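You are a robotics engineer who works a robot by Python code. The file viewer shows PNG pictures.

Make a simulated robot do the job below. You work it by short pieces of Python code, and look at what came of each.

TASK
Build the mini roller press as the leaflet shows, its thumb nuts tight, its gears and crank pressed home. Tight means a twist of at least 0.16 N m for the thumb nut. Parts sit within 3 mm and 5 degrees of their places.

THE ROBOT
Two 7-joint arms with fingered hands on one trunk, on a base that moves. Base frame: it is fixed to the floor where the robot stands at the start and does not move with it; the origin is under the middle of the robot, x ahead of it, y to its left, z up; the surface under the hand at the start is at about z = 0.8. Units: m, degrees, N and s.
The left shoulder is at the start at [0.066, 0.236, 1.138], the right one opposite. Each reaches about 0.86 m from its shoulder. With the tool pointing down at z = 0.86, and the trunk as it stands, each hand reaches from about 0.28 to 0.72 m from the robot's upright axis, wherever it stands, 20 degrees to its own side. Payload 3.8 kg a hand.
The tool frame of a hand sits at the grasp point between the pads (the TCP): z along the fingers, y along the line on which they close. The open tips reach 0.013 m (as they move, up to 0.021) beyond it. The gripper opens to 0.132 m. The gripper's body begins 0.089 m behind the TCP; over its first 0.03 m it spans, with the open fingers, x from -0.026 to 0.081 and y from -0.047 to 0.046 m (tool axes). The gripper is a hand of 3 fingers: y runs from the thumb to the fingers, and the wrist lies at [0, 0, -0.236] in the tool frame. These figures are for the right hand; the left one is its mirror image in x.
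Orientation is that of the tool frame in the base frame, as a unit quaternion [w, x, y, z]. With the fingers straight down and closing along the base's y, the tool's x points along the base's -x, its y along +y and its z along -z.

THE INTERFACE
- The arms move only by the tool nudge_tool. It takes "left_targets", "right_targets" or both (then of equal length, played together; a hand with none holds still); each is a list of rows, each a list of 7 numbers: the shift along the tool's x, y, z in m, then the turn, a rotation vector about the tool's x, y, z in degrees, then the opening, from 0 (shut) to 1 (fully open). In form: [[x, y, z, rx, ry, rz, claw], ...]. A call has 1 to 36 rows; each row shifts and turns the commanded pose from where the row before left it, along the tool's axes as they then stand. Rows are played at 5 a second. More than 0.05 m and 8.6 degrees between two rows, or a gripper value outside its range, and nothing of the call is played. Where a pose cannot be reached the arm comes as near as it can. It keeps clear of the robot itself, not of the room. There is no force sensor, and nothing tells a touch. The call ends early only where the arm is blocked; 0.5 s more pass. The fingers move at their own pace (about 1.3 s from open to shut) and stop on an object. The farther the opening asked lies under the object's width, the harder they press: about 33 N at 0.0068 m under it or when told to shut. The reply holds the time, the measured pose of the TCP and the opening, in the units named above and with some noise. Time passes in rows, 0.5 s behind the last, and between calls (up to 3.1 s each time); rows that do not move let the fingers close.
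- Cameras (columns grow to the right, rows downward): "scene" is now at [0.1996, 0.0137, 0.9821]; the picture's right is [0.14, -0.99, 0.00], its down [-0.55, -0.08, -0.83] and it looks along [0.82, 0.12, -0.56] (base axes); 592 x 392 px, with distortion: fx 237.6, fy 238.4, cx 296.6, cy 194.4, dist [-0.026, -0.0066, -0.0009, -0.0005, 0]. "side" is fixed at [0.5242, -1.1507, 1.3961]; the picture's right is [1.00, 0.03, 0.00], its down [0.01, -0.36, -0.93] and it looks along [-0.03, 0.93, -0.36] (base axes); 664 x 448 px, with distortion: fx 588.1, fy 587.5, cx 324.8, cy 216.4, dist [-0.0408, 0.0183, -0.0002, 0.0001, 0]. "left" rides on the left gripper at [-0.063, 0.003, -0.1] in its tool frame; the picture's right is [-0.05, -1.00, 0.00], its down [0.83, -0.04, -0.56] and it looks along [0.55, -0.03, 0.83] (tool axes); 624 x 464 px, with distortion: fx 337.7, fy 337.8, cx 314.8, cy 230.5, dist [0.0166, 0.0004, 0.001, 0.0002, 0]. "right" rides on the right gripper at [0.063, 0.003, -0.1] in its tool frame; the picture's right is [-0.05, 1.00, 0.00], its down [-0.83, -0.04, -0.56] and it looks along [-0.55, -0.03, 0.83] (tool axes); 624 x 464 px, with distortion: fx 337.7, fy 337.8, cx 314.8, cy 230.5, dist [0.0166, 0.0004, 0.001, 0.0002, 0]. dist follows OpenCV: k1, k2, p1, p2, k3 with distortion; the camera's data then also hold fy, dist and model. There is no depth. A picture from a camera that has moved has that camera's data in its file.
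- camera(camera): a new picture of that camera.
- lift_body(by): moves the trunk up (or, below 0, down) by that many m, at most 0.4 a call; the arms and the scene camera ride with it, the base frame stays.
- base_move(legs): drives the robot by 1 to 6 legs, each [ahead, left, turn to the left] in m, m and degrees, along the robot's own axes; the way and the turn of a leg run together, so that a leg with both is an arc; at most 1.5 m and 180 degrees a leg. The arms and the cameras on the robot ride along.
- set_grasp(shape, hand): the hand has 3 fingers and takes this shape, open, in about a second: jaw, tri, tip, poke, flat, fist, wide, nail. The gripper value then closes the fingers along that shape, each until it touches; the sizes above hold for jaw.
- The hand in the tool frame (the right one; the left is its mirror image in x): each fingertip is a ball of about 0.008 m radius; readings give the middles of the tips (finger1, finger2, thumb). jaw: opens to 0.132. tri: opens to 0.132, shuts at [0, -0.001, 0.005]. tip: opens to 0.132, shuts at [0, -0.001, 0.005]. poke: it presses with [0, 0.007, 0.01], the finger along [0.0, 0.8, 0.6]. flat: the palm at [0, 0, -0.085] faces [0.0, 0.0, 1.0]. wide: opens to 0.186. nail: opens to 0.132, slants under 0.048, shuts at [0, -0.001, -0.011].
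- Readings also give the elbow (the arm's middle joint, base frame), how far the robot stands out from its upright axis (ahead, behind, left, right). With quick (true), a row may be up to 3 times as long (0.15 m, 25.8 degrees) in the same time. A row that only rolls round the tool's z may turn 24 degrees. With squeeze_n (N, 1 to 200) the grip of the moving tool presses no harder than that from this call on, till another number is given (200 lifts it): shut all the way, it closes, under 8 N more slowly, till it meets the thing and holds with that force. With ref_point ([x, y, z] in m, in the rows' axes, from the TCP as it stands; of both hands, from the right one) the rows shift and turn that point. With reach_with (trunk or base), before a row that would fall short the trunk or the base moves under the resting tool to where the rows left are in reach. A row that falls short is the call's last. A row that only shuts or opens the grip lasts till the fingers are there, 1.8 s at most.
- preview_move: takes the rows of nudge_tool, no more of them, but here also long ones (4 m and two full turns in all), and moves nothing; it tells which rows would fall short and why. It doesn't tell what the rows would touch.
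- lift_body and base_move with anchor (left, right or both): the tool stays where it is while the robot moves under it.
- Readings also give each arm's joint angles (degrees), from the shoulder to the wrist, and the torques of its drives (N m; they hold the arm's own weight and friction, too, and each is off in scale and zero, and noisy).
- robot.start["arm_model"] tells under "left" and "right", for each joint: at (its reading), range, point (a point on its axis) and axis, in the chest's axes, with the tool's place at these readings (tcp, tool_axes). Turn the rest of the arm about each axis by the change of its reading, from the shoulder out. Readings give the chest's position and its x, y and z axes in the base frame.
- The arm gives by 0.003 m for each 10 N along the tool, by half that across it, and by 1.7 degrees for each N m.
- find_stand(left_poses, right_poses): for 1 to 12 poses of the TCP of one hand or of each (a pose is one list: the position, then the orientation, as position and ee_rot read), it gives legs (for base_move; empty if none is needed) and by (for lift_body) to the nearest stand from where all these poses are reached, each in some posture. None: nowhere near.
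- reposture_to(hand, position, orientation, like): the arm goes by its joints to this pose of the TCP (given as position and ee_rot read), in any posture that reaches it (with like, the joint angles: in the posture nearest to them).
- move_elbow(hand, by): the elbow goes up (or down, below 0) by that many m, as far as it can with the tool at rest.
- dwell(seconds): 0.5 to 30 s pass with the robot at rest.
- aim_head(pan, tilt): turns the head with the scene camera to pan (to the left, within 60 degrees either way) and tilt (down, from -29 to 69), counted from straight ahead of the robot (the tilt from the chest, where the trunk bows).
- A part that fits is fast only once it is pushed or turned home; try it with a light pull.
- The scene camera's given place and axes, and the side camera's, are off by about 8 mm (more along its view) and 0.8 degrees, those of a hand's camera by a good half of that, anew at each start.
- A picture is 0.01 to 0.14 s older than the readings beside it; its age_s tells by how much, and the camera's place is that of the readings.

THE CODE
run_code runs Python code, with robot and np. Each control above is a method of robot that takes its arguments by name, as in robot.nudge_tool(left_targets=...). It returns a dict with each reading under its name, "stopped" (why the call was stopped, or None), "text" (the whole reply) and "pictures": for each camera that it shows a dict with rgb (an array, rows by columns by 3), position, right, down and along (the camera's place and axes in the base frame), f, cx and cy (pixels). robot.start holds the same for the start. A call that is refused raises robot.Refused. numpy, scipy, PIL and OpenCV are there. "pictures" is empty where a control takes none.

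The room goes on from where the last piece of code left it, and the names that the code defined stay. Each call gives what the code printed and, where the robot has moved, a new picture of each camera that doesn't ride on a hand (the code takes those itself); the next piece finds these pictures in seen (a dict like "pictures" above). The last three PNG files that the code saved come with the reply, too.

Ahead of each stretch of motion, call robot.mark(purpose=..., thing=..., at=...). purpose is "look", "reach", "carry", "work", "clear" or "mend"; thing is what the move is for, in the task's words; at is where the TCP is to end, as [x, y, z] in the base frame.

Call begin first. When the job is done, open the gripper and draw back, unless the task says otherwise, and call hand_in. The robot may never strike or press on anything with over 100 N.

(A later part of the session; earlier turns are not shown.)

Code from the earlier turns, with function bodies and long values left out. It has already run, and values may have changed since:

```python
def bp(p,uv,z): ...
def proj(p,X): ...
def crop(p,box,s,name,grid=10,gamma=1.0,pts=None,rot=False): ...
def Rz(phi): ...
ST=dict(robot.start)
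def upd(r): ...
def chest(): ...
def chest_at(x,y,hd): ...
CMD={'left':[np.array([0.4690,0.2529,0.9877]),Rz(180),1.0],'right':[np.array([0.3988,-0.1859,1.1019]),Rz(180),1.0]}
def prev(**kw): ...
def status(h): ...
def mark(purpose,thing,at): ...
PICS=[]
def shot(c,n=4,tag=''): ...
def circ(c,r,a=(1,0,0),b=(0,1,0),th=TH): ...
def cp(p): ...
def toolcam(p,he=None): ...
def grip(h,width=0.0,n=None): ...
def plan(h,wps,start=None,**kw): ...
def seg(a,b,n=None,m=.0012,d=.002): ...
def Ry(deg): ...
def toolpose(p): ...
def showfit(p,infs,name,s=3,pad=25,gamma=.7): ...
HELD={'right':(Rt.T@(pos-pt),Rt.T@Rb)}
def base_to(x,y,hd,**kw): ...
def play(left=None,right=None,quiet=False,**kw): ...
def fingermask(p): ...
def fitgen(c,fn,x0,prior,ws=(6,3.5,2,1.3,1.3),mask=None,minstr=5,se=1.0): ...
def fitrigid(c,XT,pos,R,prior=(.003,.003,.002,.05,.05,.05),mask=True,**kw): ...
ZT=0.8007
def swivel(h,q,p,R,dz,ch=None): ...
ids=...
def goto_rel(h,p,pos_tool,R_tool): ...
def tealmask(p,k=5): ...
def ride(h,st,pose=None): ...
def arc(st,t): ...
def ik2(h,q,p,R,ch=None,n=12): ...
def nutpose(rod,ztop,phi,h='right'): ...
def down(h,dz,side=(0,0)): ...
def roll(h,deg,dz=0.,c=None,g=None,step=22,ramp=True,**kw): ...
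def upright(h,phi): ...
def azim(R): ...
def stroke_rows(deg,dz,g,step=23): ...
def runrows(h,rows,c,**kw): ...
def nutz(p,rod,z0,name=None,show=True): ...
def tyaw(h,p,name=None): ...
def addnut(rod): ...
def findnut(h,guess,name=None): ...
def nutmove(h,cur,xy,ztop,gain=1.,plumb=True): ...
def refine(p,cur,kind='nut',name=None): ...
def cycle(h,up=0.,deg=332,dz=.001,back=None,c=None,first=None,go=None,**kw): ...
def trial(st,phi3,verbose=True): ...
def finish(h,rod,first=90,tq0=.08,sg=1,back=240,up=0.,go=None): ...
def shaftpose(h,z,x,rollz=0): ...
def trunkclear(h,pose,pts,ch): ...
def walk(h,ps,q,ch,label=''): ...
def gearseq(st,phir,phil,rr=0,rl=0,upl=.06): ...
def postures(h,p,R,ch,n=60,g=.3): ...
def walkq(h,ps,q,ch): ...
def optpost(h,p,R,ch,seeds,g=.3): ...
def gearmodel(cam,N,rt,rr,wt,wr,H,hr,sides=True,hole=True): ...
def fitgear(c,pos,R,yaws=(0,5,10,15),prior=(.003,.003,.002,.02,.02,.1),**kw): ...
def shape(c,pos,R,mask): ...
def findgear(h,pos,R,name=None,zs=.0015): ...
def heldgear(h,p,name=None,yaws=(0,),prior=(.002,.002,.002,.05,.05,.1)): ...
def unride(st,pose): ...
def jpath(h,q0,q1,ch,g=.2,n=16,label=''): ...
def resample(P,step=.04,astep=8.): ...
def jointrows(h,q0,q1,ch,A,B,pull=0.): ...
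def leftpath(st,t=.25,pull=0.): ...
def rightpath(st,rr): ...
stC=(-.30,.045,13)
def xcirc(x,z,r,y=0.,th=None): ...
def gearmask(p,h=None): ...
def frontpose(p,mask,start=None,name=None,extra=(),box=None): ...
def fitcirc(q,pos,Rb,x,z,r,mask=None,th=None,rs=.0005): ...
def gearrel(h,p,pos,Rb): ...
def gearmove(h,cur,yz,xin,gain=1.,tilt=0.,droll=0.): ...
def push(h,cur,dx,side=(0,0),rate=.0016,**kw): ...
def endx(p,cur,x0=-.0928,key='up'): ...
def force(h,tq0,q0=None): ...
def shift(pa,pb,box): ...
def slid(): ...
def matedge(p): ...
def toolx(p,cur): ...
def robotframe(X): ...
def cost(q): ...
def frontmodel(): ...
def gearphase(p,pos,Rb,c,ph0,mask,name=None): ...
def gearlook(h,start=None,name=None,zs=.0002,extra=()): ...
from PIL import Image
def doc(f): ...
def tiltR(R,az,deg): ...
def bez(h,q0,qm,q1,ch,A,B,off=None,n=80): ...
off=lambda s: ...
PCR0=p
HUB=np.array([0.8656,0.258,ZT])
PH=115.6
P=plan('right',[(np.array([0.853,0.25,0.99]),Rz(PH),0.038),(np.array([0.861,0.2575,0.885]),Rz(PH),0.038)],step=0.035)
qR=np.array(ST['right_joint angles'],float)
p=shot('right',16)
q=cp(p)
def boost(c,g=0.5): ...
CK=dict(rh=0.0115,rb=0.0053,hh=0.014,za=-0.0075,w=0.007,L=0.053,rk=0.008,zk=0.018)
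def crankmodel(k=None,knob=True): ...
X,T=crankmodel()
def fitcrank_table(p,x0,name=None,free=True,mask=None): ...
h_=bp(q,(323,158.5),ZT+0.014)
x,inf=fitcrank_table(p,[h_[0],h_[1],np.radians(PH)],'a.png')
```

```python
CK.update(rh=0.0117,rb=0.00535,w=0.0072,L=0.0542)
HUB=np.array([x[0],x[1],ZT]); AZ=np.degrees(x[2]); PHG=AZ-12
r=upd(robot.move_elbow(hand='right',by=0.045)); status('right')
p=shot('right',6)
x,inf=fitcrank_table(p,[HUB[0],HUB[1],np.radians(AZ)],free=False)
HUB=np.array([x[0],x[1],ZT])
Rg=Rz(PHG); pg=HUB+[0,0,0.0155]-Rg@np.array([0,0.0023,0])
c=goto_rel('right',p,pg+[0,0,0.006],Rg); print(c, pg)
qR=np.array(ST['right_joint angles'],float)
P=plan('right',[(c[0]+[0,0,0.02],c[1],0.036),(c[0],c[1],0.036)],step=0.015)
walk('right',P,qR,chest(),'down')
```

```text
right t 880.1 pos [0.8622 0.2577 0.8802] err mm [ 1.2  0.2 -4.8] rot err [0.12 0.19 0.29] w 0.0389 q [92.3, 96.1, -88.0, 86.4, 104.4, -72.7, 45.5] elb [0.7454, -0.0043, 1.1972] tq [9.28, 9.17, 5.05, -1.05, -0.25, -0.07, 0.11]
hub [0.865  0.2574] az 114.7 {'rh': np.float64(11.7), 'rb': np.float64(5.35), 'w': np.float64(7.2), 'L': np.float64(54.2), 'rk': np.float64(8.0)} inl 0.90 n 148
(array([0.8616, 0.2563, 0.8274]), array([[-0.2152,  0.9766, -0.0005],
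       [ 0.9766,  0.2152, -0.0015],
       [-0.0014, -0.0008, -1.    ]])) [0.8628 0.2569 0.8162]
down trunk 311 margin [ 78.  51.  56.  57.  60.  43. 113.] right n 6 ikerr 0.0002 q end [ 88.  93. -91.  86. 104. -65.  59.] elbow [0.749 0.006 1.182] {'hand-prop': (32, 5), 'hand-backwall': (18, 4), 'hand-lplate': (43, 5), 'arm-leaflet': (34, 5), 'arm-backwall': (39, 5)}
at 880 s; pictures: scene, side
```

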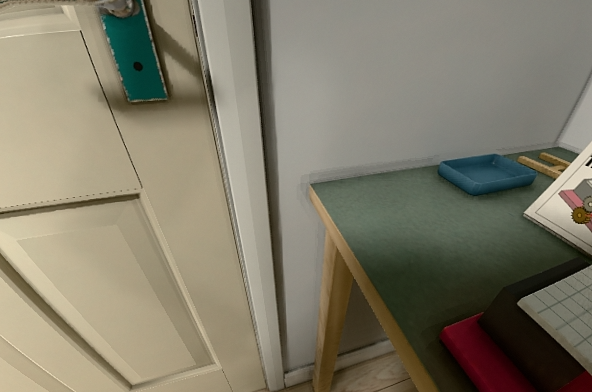

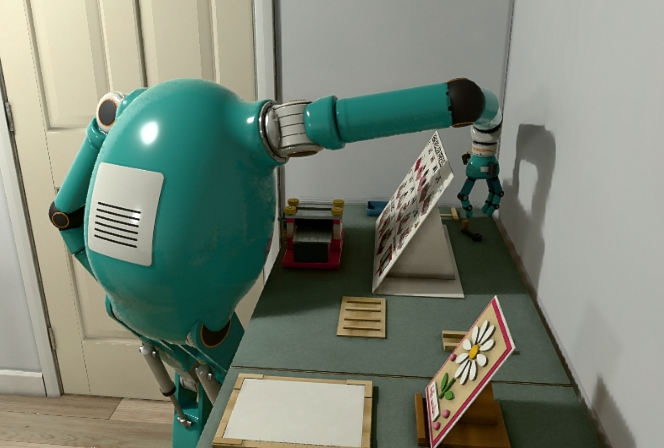

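```python
play(right=P)
p=shot('right',12); PCR2=p
x2,inf=fitcrank_table(p,[HUB[0],HUB[1],np.radians(AZ)],'a.png',free=True,mask=fingermask(p))
print(toolpose(p)[0])
Image.fromarray((255*(np.clip(p['rgb'],0,255)/255)**0.6).astype(np.uint8)).resize((1248,928),Image.LANCZOS).save('b.png')
```

```text
right t 881.7 pos [0.8623 0.2567 0.8235] err mm [ 0.7  0.4 -3.9] rot err [-0.13 -0.3   0.56] w 0.0337 q [89.1, 92.5, -93.0, 84.9, 103.9, -64.4, 58.5] elb [0.7465, 0.008, 1.1807] tq [9.05, 10.37, 4.53, -0.8, -0.26, 0.04, 0.09]
hub [0.8656 0.2564] az 114.7 {'rh': np.float64(11.61), 'rb': np.float64(5.29), 'w': np.float64(7.24), 'L': np.float64(54.47), 'rk': np.float64(7.99)} inl 0.77 n 148
[0.8632 0.2567 0.824 ]
at 882 s; pictures: scene, side, a.png, b.png
```

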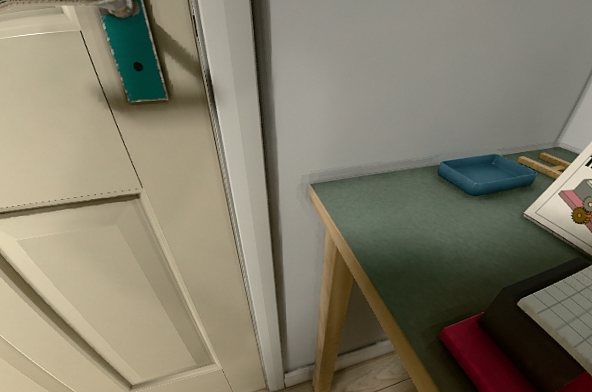

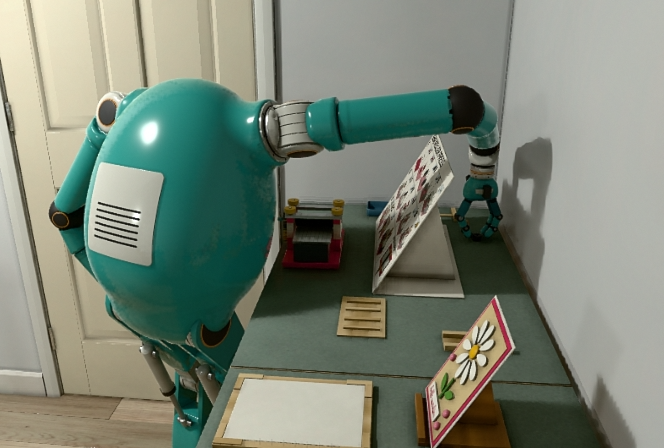

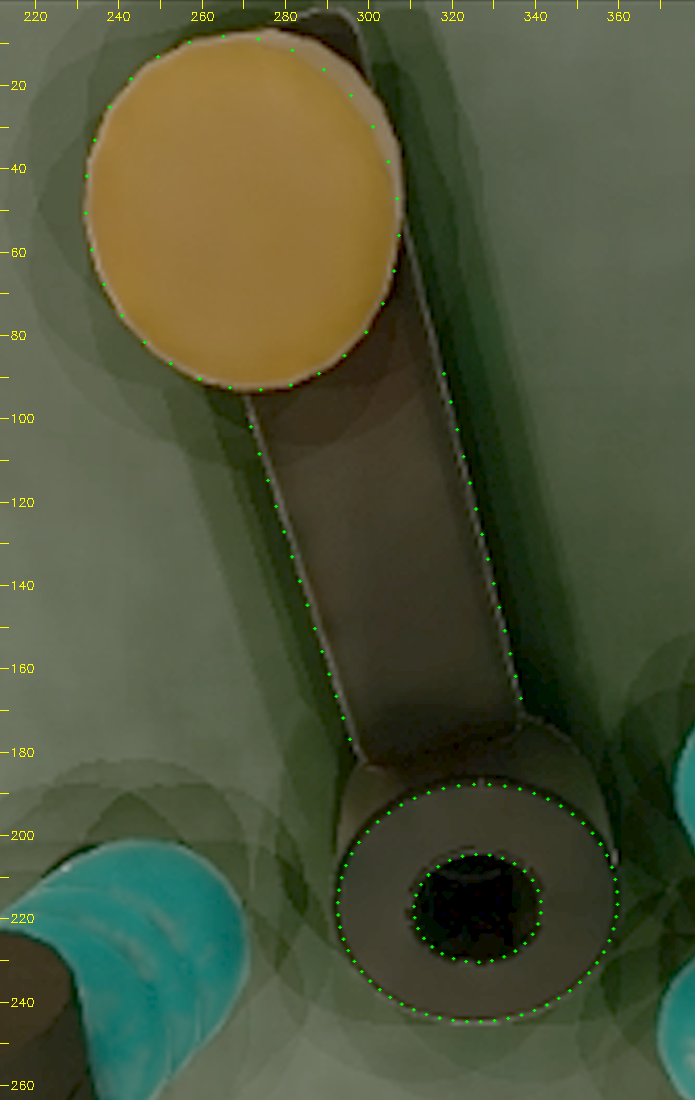

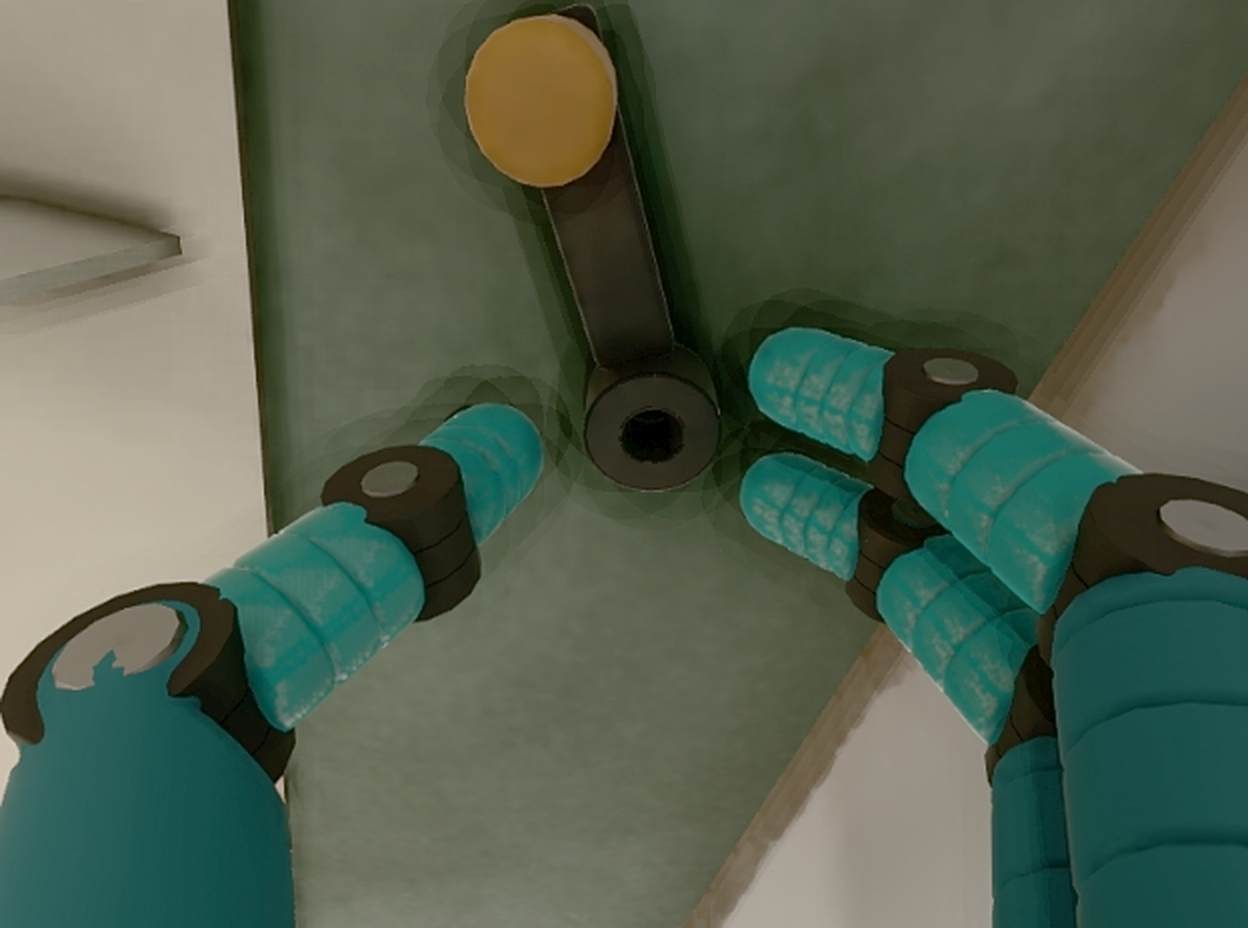

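```python
q=cp(p)
Rk=Ry(np.degrees(x2[2])); o=np.array([x2[0],x2[1],ZT+0.014])
pts=[]
for dz in (0,-0.014):
    C=circ((0,0,dz),0.0116,th=np.radians(np.arange(-100,101,8)))[0]
    pts.append(proj(q,C@Rk.T+o))
pts.append(proj(q,circ((0,0,-0.014),0.0053,th=np.radians(np.arange(0,360,15)))[0]@Rk.T+o))
pts.append(proj(q,circ((0,0,-0.0075),0.0116,th=np.radians(np.arange(-36,37,9)))[0]@Rk.T+o))
crop(p,(285,155,370,250),11,'a.png',gamma=0.38,grid=5,pts=np.vstack(pts))
crop(p,(285,155,370,250),11,'b.png',gamma=0.38,grid=5)
```

```text
at 882 s; pictures: a.png, b.png
```

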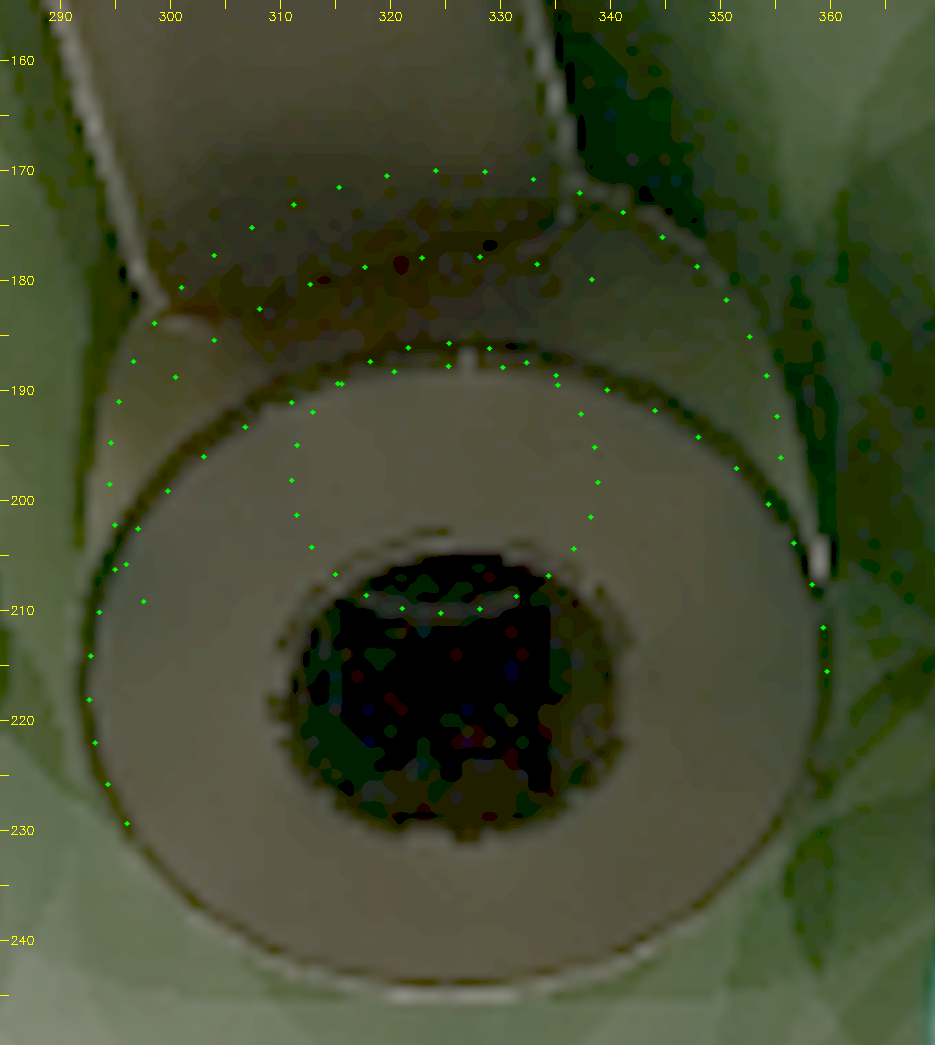

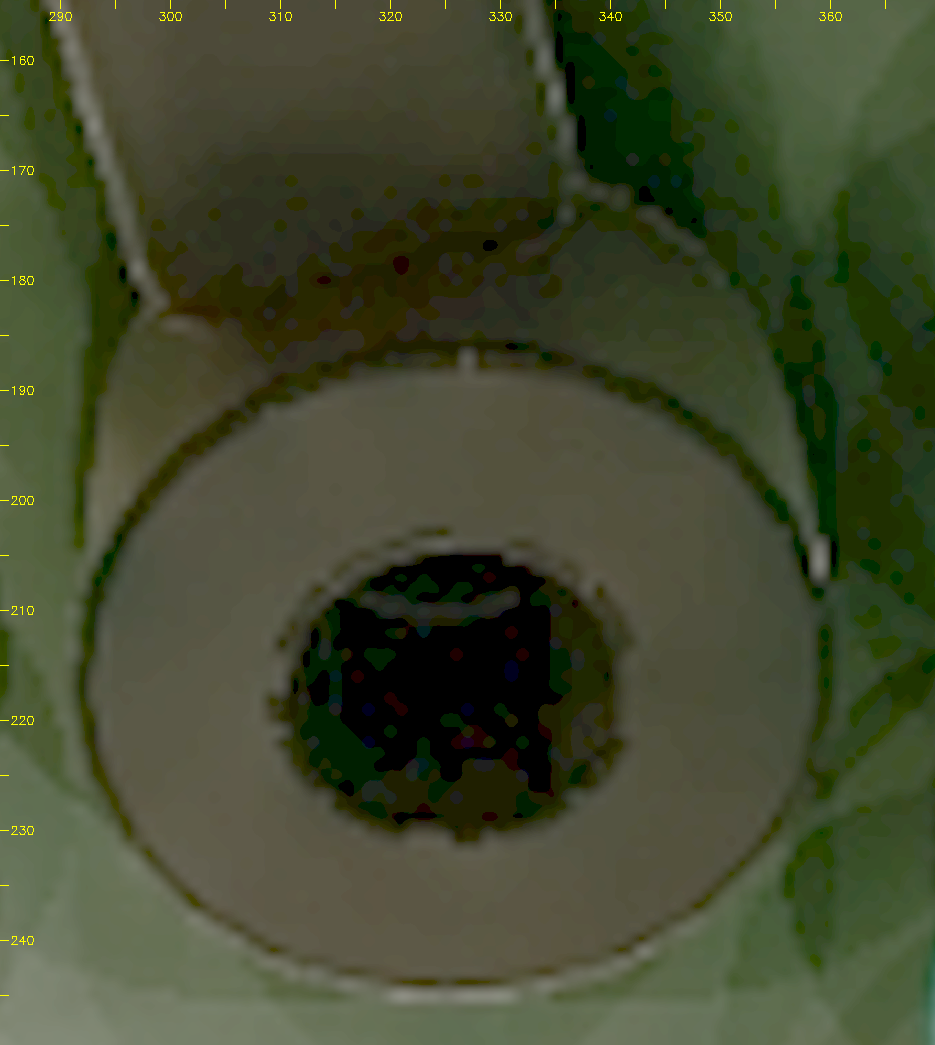

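```python
CK.update(rh=0.0116,rb=0.0053,L=0.0544)
HUB=np.array([x2[0],x2[1],ZT])
pg=HUB+[0,0,0.0153]-Rg@np.array([0,0.0023,0])
c=goto_rel('right',p,pg,Rg); print(c[0]-CMD['right'][0])
p0=CMD['right'][0]; g=CMD['right'][2]
P=[(p0+(c[0]-p0)*0.6,c[1],g),(c[0],c[1],g)]
play(right=P)
p=shot('right',4); print('tool',toolpose(p)[0], 'want',pg)
x3,inf=fitcrank_table(p,[HUB[0],HUB[1],np.radians(AZ)],free=False,mask=fingermask(p))
pt,Rt=toolpose(p); print('hub top in tool',np.round(Rt.T@(np.array([x3[0],x3[1],ZT+0.014])-pt)*1000,2))
```

```text
[ 0.0002 -0.0008 -0.008 ]
right t 882.6 pos [0.8629 0.2562 0.8147] err mm [ 1.1  0.7 -4.7] rot err [ 0.25 -0.22  0.33] w 0.035 q [87.9, 92.3, -93.0, 84.5, 104.5, -62.9, 58.3] elb [0.7502, 0.0091, 1.1812] tq [8.75, 9.71, 4.59, -1.15, -0.28, 0.15, 0.1]
tool [0.8634 0.2568 0.8159] want [0.8634 0.2559 0.816 ]
hub [0.8654 0.2575] az 114.7 {'rh': np.float64(11.6), 'rb': np.float64(5.3), 'w': np.float64(7.2), 'L': np.float64(54.4), 'rk': np.float64(8.0)} inl 0.79 n 146
hub top in tool [0.21 2.15 1.23]
at 883 s; pictures: scene, side
```

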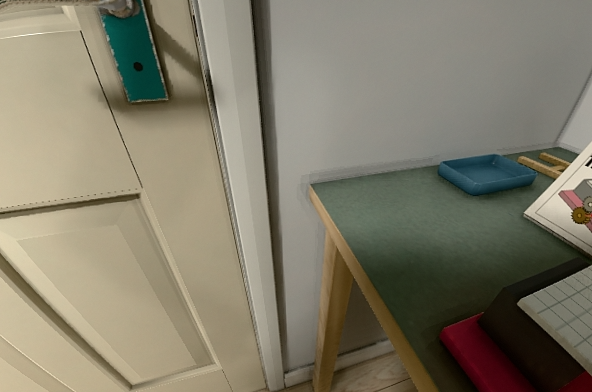

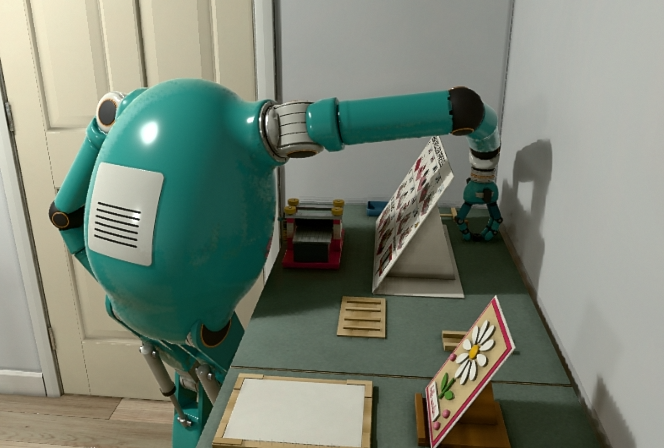

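```python
grip('right',0.0,12)
def heldcrank(p,start,name=None,prior=(0.002,0.002,0.002,0.05,0.05,0.1),ws=(5,3,2,1.3,1.3)):
    c=boost(toolcam(p))
    pos,R,inf=fitrigid(c,crankmodel(),start[0],start[1],prior=prior,mask=tealmask(p),ws=ws,minstr=3)
    HELD['right']=(pos,R)
    print('crank in tool',np.round(pos*1000,2),'axis',np.round(np.degrees(-R[:,2][:2]),2),'arm deg %.2f'%np.degrees(np.arctan2(R[1,0],R[0,0])),'inl %.2f n %d'%(inf['inl'],inf['n']),'sd',np.round(inf['sd']*[1e3,1e3,1e3,57,57,57],2))
    if name: showfit(p,[inf],name,s=4,pad=40,gamma=0.5)
    return pos,R,inf
pt,Rt=toolpose(p)
H_0=(Rt.T@(np.array([x3[0],x3[1],ZT+0.014])-pt),Rt.T@Ry(np.degrees(x3[2])))
print(H_0)
_=heldcrank(p,H_0)
p=shot('right',8)
_=heldcrank(p,H_0,'a.png')
print(ST['right_fingertips'])
```

```text
width 0.0149 tips [[0.0122, 0.0137, 0.0053], [-0.0111, 0.0152, 0.0053], [-0.0002, -0.0163, 0.004]]
(array([0.0002, 0.0022, 0.0012]), array([[ 0.9775, -0.2109,  0.0059],
       [-0.2109, -0.9775,  0.0005],
       [ 0.0057, -0.0018, -1.    ]]))
crank in tool [0.09 2.06 1.35] axis [-0.44  0.57] arm deg -12.04 inl 0.88 n 147 sd [0.11 0.07 0.18 0.26 0.25 0.13]
crank in tool [0.09 2.11 0.19] axis [-0.39 -1.5 ] arm deg -14.41 inl 0.79 n 115 sd [0.12 0.1  0.19 0.32 0.29 0.18]
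[[0.0122, 0.0137, 0.0053], [-0.0111, 0.0152, 0.0053], [-0.0002, -0.0163, 0.004]]
at 884 s; pictures: scene, side, a.png
```

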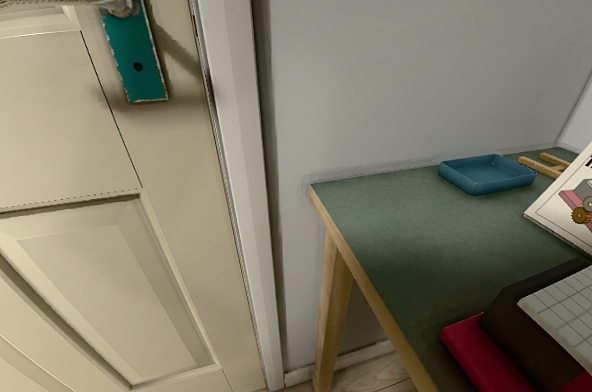

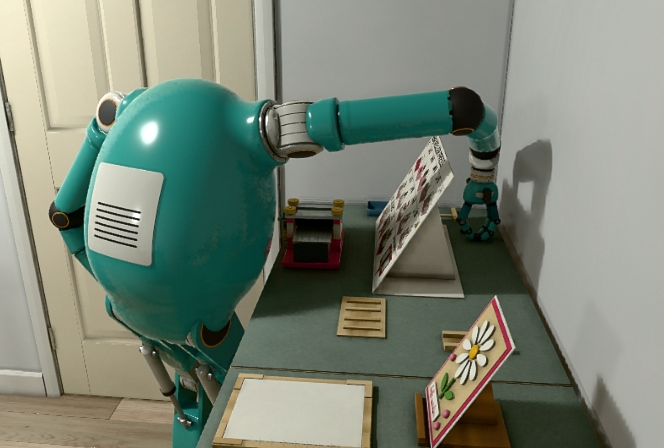

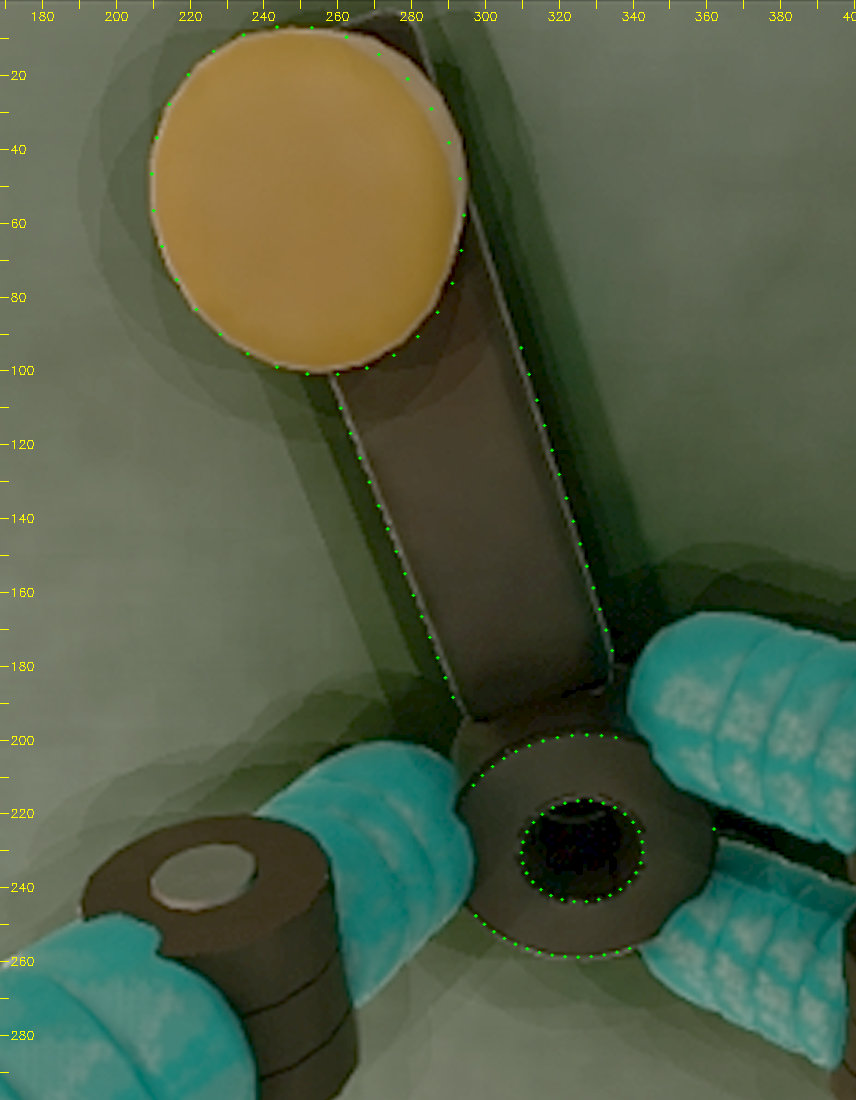

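```python
mark('carry','crank',[0.370,0.1825,0.880])
p0,R0_,g=CMD['right']
P=[(p0+np.array([-0.0001*k,0,0.008*k]),R0_,g) for k in (1,2,3,4)]
play(right=P)
p=shot('right',8)
_=heldcrank(p,HELD['right'],'a.png')
qR=np.array(ST['right_joint angles'],float)
RF2=tiltR(Rz(PHG+4),75,24)
F2=(np.array([0.843,0.192,1.125]),RF2,0.0)
P=plan('right',[(np.array([0.852,0.25,0.98]),Rz(PHG),None),(F2[0],F2[1],None)],step=0.035)
qe=walk('right',P,qR,chest(),'up')
```

```text
right t 885.2 pos [0.8632 0.2562 0.8476] err mm [ 1.8  0.7 -3.8] rot err [ 0.25 -0.22  0.41] w 0.0143 q [90.3, 94.7, -91.0, 86.1, 104.5, -67.3, 58.6] elb [0.745, 0.0004, 1.1904] tq [9.52, 9.8, 5.04, -1.11, -0.23, -0.02, 0.08]
crank in tool [-0.22  1.86  0.77] axis [-1.58  0.06] arm deg -14.71 inl 0.64 n 116 sd [0.11 0.1  0.18 0.43 0.28 0.2 ]
up trunk 302 margin [ 57.  22.  57.  44.  51.  28. 112.] right n 11 ikerr 0.0001 q end [113. 125. -75. 100. 113. -85.  51.] elbow [ 0.684 -0.147  1.237] {'hand-leaflet': (42, 5), 'hand-backwall': (30, 0), 'arm-backwall': (39, 0)}
at 885 s; pictures: scene, side, a.png
```

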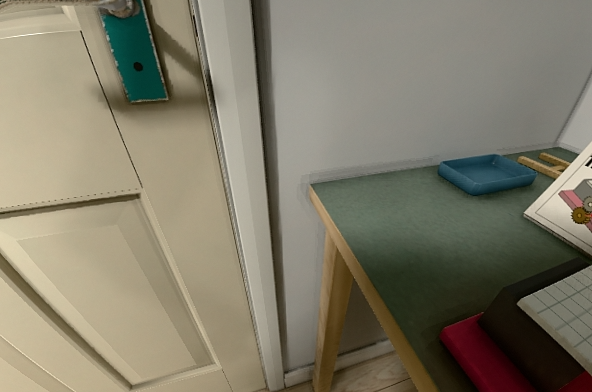

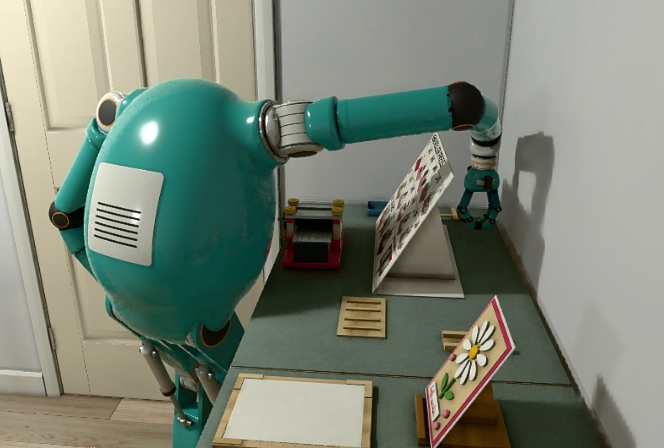

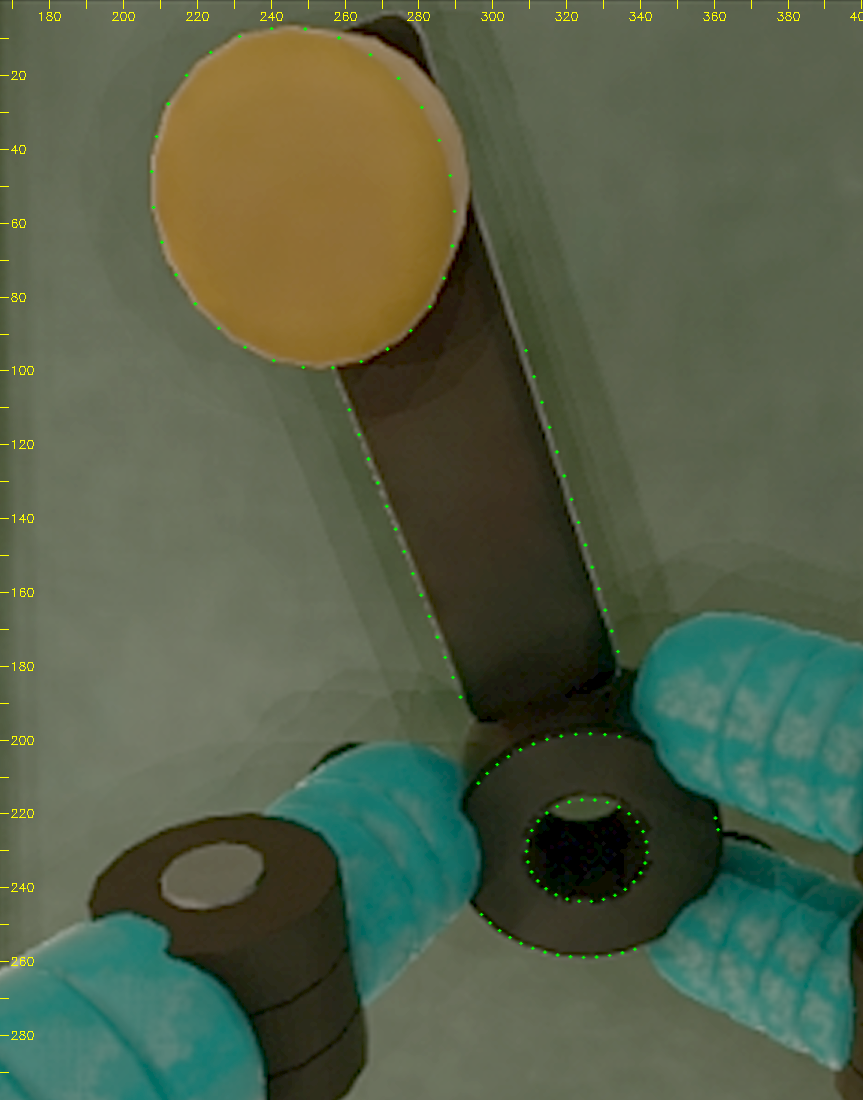

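```python
play(right=P)
qR2=np.array(ST['right_joint angles'],float); qL=np.array(ST['left_joint angles'],float)
for t in np.linspace(0,1,11)[1:7]:
    a=arc(stC,t)
    walk('right',[ride('right',a)],qR2,chest_at(*a),'R t=%.1f'%t)
for t in (0.25,0.5,0.75,1):
    a=arc(stC,t)
    walk('left',[ride('left',a)],qL,chest_at(*a),'L t=%.1f'%t)
p=shot('right',8); PCR3=p
_=heldcrank(p,HELD['right'],'a.png')
```

```text
right t 887.9 pos [0.8453 0.1915 1.1217] err mm [ 2.3 -0.5 -3.3] rot err [ 0.18 -0.14  0.26] w 0.0142 q [112.6, 125.0, -74.4, 100.0, 113.0, -84.6, 49.8] elb [0.6807, -0.1443, 1.2331] tq [4.02, 0.3, 4.89, -2.36, -0.19, 0.34, 0.11]
R t=0.1 trunk 302 margin [ 57.  22.  73.  44.  51.  30. 122.] right n 1 ikerr 0.0000 q end [113. 125. -74. 100. 113. -85.  50.] elbow [ 0.617 -0.209  1.234] {}
R t=0.2 trunk 302 margin [ 57.  22.  73.  44.  51.  30. 122.] right n 1 ikerr 0.0000 q end [113. 125. -74. 100. 113. -85.  50.] elbow [ 0.545 -0.268  1.234] {}
R t=0.3 trunk 302 margin [ 57.  22.  73.  44.  51.  30. 122.] right n 1 ikerr 0.0000 q end [113. 125. -74. 100. 113. -85.  50.] elbow [ 0.469 -0.32   1.234] {}
R t=0.4 trunk 302 margin [ 57.  22.  73.  44.  51.  30. 122.] right n 1 ikerr 0.0000 q end [113. 125. -74. 100. 113. -85.  50.] elbow [ 0.388 -0.365  1.234] {}
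R t=0.5 trunk 302 margin [ 57.  22.  73.  44.  51.  30. 122.] right n 1 ikerr 0.0000 q end [113. 125. -74. 100. 113. -85.  50.] elbow [ 0.304 -0.403  1.234] {}
R t=0.6 trunk 302 margin [ 57.  22.  73.  44.  51.  30. 122.] right n 1 ikerr 0.0000 q end [113. 125. -74. 100. 113. -85.  50.] elbow [ 0.217 -0.434  1.234] {}
L t=0.2 trunk 169 margin [ 67.  63.  91.  68. 114.  80. 127.] left n 1 ikerr 0.0001 q end [  1.  40. -56.  76. -50. -35.  45.] elbow [-0.277  0.285  0.868] {}
L t=0.5 trunk 169 margin [ 67.  63.  91.  68. 114.  80. 127.] left n 1 ikerr 0.0001 q end [  1.  40. -56.  76. -50. -35.  45.] elbow [-0.338  0.331  0.868] {}
L t=0.8 trunk 169 margin [ 67.  63.  91.  68. 114.  80. 127.] left n 1 ikerr 0.0001 q end [  1.  40. -56.  76. -50. -35.  45.] elbow [-0.388  0.39   0.868] {}
L t=1.0 trunk 169 margin [ 67.  63.  91.  68. 114.  80. 127.] left n 1 ikerr 0.0001 q end [  1.  40. -56.  76. -50. -35.  45.] elbow [-0.423  0.457  0.868] {}
crank in tool [-0.36  1.95  1.25] axis [-2.5  -1.37] arm deg -15.53 inl 0.66 n 116 sd [0.14 0.1  0.22 0.37 0.31 0.18]
at 888 s; pictures: scene, side, a.png
```

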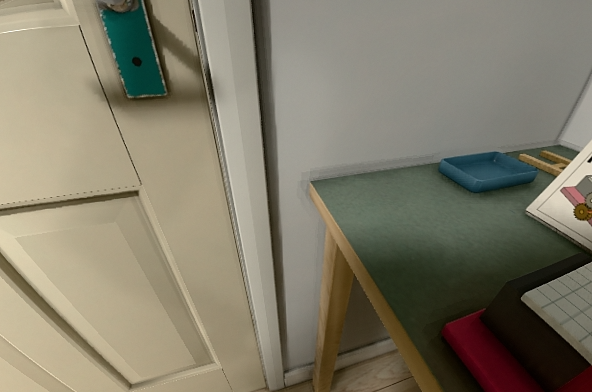

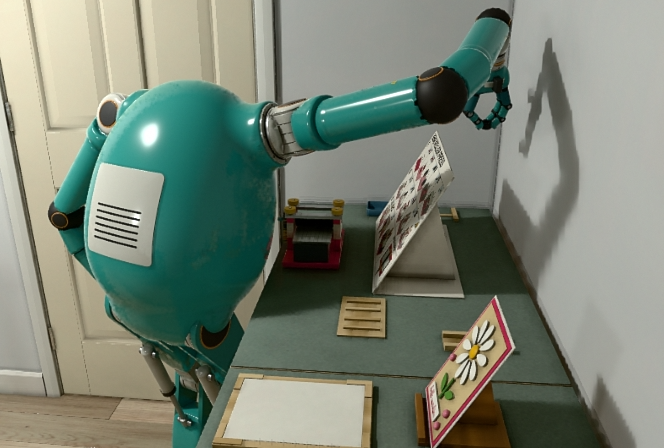

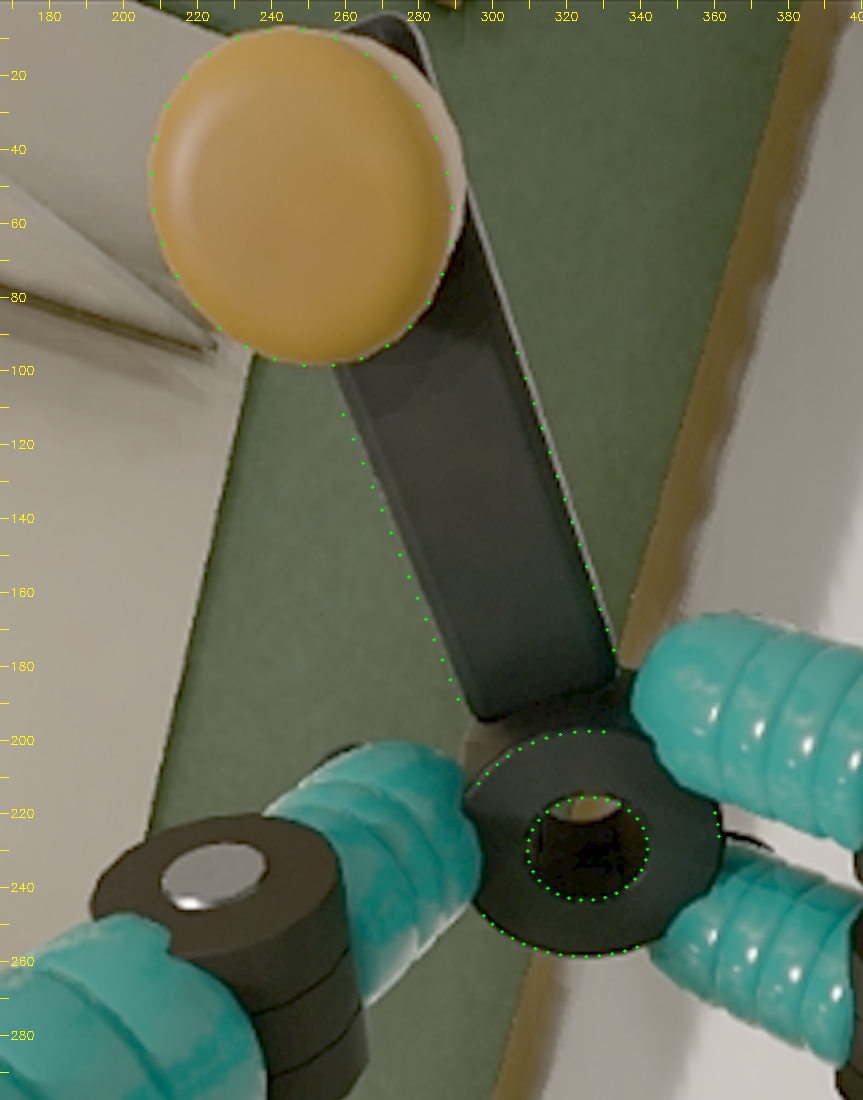

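```python
base_to(*stC)
qR=np.array(ST['right_joint angles'],float)
print(shaftpose('right',0.0639,-0.14,195))
pa,Ra=shaftpose('right',0.0639,-0.145,195)[:2]
print('arm dir',Ra@HELD['right'][1][:,0])
for seed in ((70,10,-71,67,-40,-87,27),(88,11,-101,68,-10,-100,37),(50,10,-50,67,-60,-80,20)):
    qq,e,pts=ik2('right',np.array(seed,float),pa,Ra,chest()); print(np.round(qq),e,pts[3])
```

```text
base [-0.2924, 0.0368, 13.8] [0.441, 0.28, 0.504, 0.622] chest [-0.2707, 0.0437, 1.1278]
left t 891.2 pos [-0.2065  0.4038  0.3979] err mm [ 2.1 -2.  -2.1] rot err [ 0.05 -0.61  0.46] w 0.0322 q [1.1, 38.9, -55.5, 75.2, -51.4, -35.4, 45.5] elb [-0.4225, 0.4453, 0.8625] tq [-3.44, 7.2, 1.09, 2.31, -0.41, -0.22, -0.19]
right t 891.2 pos [ 0.2272 -0.3797  1.1213] err mm [ 0.5  3.  -3.7] rot err [ 0.04 -0.16  0.18] w 0.0143 q [112.6, 124.9, -74.4, 99.8, 113.0, -84.7, 49.7] elb [-0.1342, -0.4824, 1.2333] tq [3.78, 1.4, 4.77, -1.34, -0.22, 0.49, 0.07]
(array([0.3096, 0.1849, 0.8801]), array([[ 0.012 ,  0.0447,  0.9989],
       [ 0.2585,  0.9649, -0.0462],
       [-0.9659,  0.2588,  0.    ]]))
arm dir [ 0.0352 -0.0109 -0.9993]
[ 70.  13. -70.  81. -40. -96.  19.] 4.304933709862774e-05 [ 0.0629 -0.1005  0.9192]
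[  91.   16.  -96.   81.  -10. -106.   41.] 3.495055652758236e-05 [ 0.1107 -0.0691  1.0121]
[ 56.   5. -51.  81. -59. -82.   7.] 0.00016924515724855418 [-0.0001 -0.0949  0.8656]
at 891 s; pictures: scene, side
```

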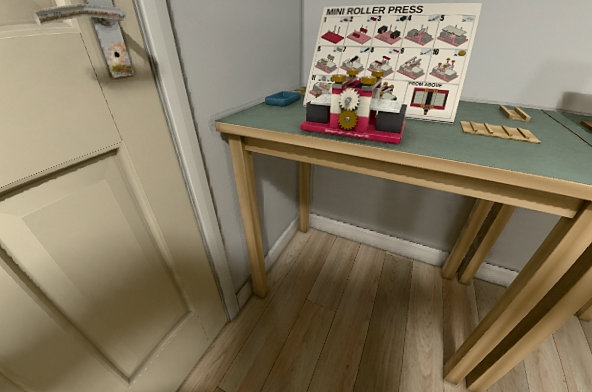

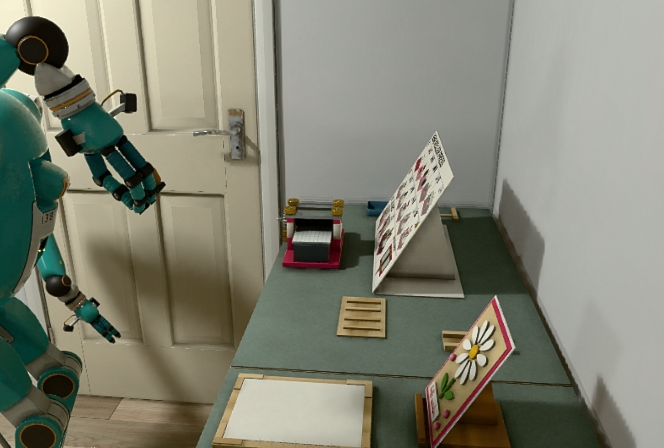

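```python
pa,Ra=shaftpose('right',0.0639,-0.135,195)[:2]
pa=pa-Ra@np.array([0,0.002,0])-np.array([-0.001,0.004,-0.002])
qE=ik2('right',np.array([70,13,-70,81,-40,-96,19.]),pa,Ra,chest())[0]
for d4,d6,bx in ((30,30,0.06),(40,40,0.05),(20,40,0.07)):
    qm=(qR+qE)/2+np.array([0,0,0,d4,0,d6,0.])
    off=lambda s: np.array([-bx,0,0.0])*((1-s)/0.25)*np.exp(1-(1-s)/0.25)*s/0.75
    P=bez('right',qR,qm,qE,chest(),CMD['right'],(pa,Ra,0.0),off)
    qe=walk('right',P,qR,chest(),'d4 %d d6 %d'%(d4,d6))
    print(np.round([x[0] for x in P[::-2][::-1]],3).tolist())
```

```text
d4 30 d6 30 trunk 161 margin [ 58.  24.  44.  31.  54.   9. 123.] right n 22 ikerr 0.0001 q end [  96.   16. -103.   81.   -2. -105.   47.] elbow [ 0.118 -0.061  1.04 ] {'hand-press': (27, 21)}
[[0.259, -0.364, 1.105], [0.299, -0.332, 1.078], [0.335, -0.292, 1.052], [0.365, -0.241, 1.025], [0.386, -0.18, 0.996], [0.394, -0.11, 0.967], [0.387, -0.039, 0.94], [0.367, 0.03, 0.917], [0.334, 0.096, 0.898], [0.304, 0.16, 0.884], [0.316, 0.179, 0.882]]
d4 40 d6 40 trunk 162 margin [ 58.  24.  45.  28.  54.  10. 123.] right n 22 ikerr 0.0001 q end [  95.   17. -102.   81.   -5. -105.   45.] elbow [ 0.117 -0.065  1.033] {'hand-press': (27, 21)}
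[[0.259, -0.358, 1.105], [0.297, -0.319, 1.079], [0.33, -0.272, 1.054], [0.355, -0.215, 1.027], [0.371, -0.15, 0.999], [0.376, -0.078, 0.971], [0.369, -0.006, 0.946], [0.351, 0.066, 0.923], [0.321, 0.133, 0.901], [0.306, 0.173, 0.885], [0.316, 0.179, 0.882]]
d4 20 d6 40 trunk 160 margin [ 58.  24.  44.  34.  54.   9. 123.] right n 22 ikerr 0.0001 q end [  96.   16. -103.   81.   -3. -105.   47.] elbow [ 0.118 -0.062  1.039] {'hand-press': (27, 21)}
[[0.268, -0.366, 1.107], [0.318, -0.334, 1.083], [0.359, -0.291, 1.057], [0.392, -0.238, 1.029], [0.411, -0.173, 0.998], [0.415, -0.104, 0.965], [0.403, -0.035, 0.935], [0.376, 0.032, 0.91], [0.338, 0.096, 0.89], [0.303, 0.159, 0.88], [0.316, 0.179, 0.882]]
at 891 s; pictures: none, as the robot has not moved
```

```python
qm=(qR+qE)/2+np.array([0,0,0,40,0,40,0.])
off=lambda s: np.array([-0.05,0,0.0])*((1-s)/0.25)*np.exp(1-(1-s)/0.25)*s/0.75
P=bez('right',qR,qm,qE,chest(),CMD['right'],(pa,Ra,0.0),off)
t=prev(right=P)['text']; print(t)
if t.startswith('every row is in reach'):
    play(right=P)
    p=shot('right',12); PCR4=p
    Image.fromarray((255*(np.clip(p['rgb'],0,255)/255)**0.7).astype(np.uint8)).resize((1248,928),Image.LANCZOS).save('a.png')
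```

```text
every row is in reach
every row is in reach
right fingertips at the last pose, as now bent (base frame): [[0.321, 0.198, 0.87], [0.32, 0.192, 0.893], [0.318, 0.167, 0.874]]
right t 896.0 pos [0.3139 0.1817 0.8779] err mm [-1.7  3.  -3.7] rot err [-0.04 -0.06  0.02] w 0.014 q [93.9, 16.0, -101.0, 80.6, -5.5, -105.0, 44.9] elb [0.115, -0.0642, 1.0282] tq [14.77, 3.69, 4.4, 1.37, -0.86, -0.38, 0.06]
at 896 s; pictures: scene, side, a.png
```

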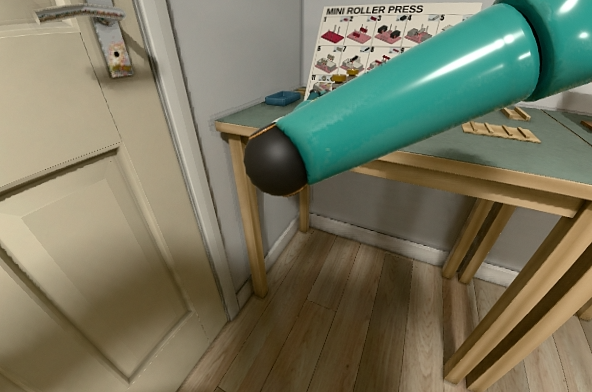

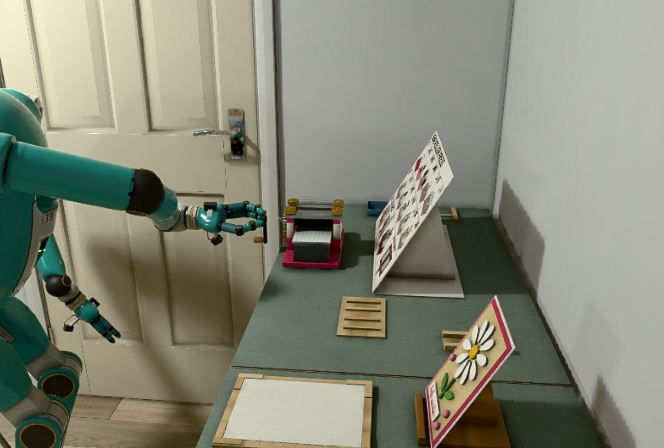

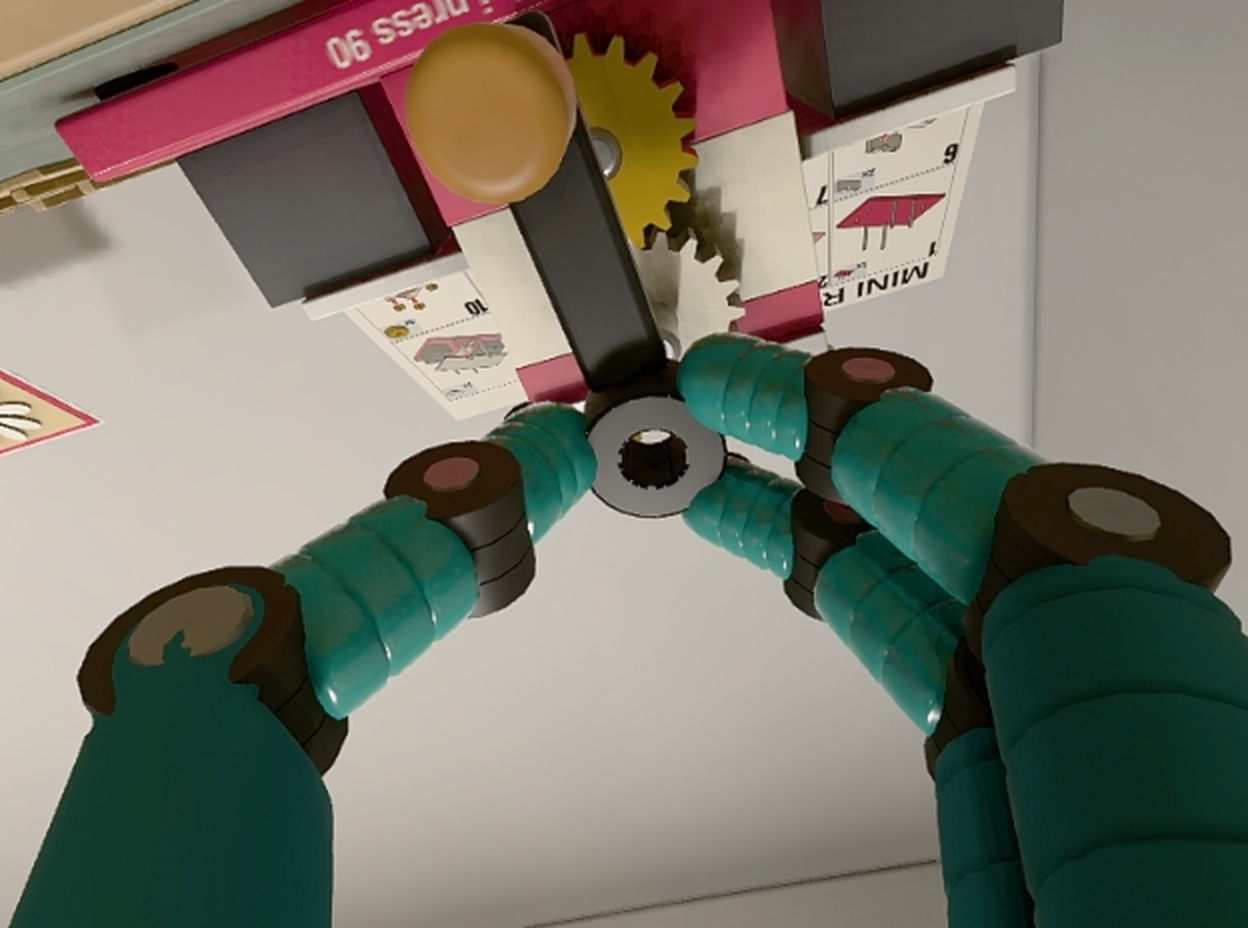

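```python
def crankmodel2(cam,k=None,bore_bottom=True):
    k={**CK,**(k or {})}
    th=np.radians(np.arange(0,360,6))
    parts=[circ((0,0,0),k['rh'],th=th),circ((0,0,0),k['rb'],th=th[::2])]
    for s in (-1,1):
        z=k['za'] if s*cam[1]<k['w'] else -k['hh']+0.0005
        parts.append(seg((0.014,s*k['w'],z),(0.041,s*k['w'],z),n=16))
    t2=np.radians(np.arange(0,360,7.5)); n=np.c_[np.cos(t2),np.sin(t2)]
    v=cam[:2]-np.array([k['L'],0]); f=n@v-k['rk']
    parts.append(circ((k['L'],0,k['zk']),k['rk'],th=t2[KSEL<0]))
    parts.append(circ((k['L'],0,k['za']),k['rk'],th=t2[KSEL>0.008])) if (KSEL>0.008).any() else None
    return np.vstack([a[0] for a in parts]),np.vstack([a[1] for a in parts])
ids=[i for i,pp in enumerate(PICS) if pp['cam']=='right' and pp['t']>875]
print([(i,round(PICS[i]['t'],1)) for i in ids])
crop(PCR4,(190,0,380,275),4,'a.png',gamma=0.6,grid=10)
crop(PCR4,(285,160,375,270),9,'b.png',gamma=0.6,grid=5)
```

```text
Traceback (most recent call last):
  File "code384", line 13, in <module>
    ids=[i for i,pp in enumerate(PICS) if pp['cam']=='right' and pp['t']>875]
                                                                 ~~^^^^^
KeyError: 't'
at 896 s; pictures: none, as the robot has not moved
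```

```python
ids=[i for i,pp in enumerate(PICS) if pp.get('cam')=='right' and pp.get('t',0)>875]
print([(i,round(PICS[i]['t'],1)) for i in ids])
crop(PCR4,(190,0,380,275),4,'a.png',gamma=0.6,grid=10)
crop(PCR4,(285,160,375,270),9,'b.png',gamma=0.6,grid=5)
```

```text
[(376, 876.0), (377, 876.0), (378, 878.5), (379, 878.5), (380, 880.1), (381, 881.7), (382, 882.6), (383, 884.0), (384, 885.2), (385, 887.9), (386, 896.0)]
at 896 s; pictures: a.png, b.png
```

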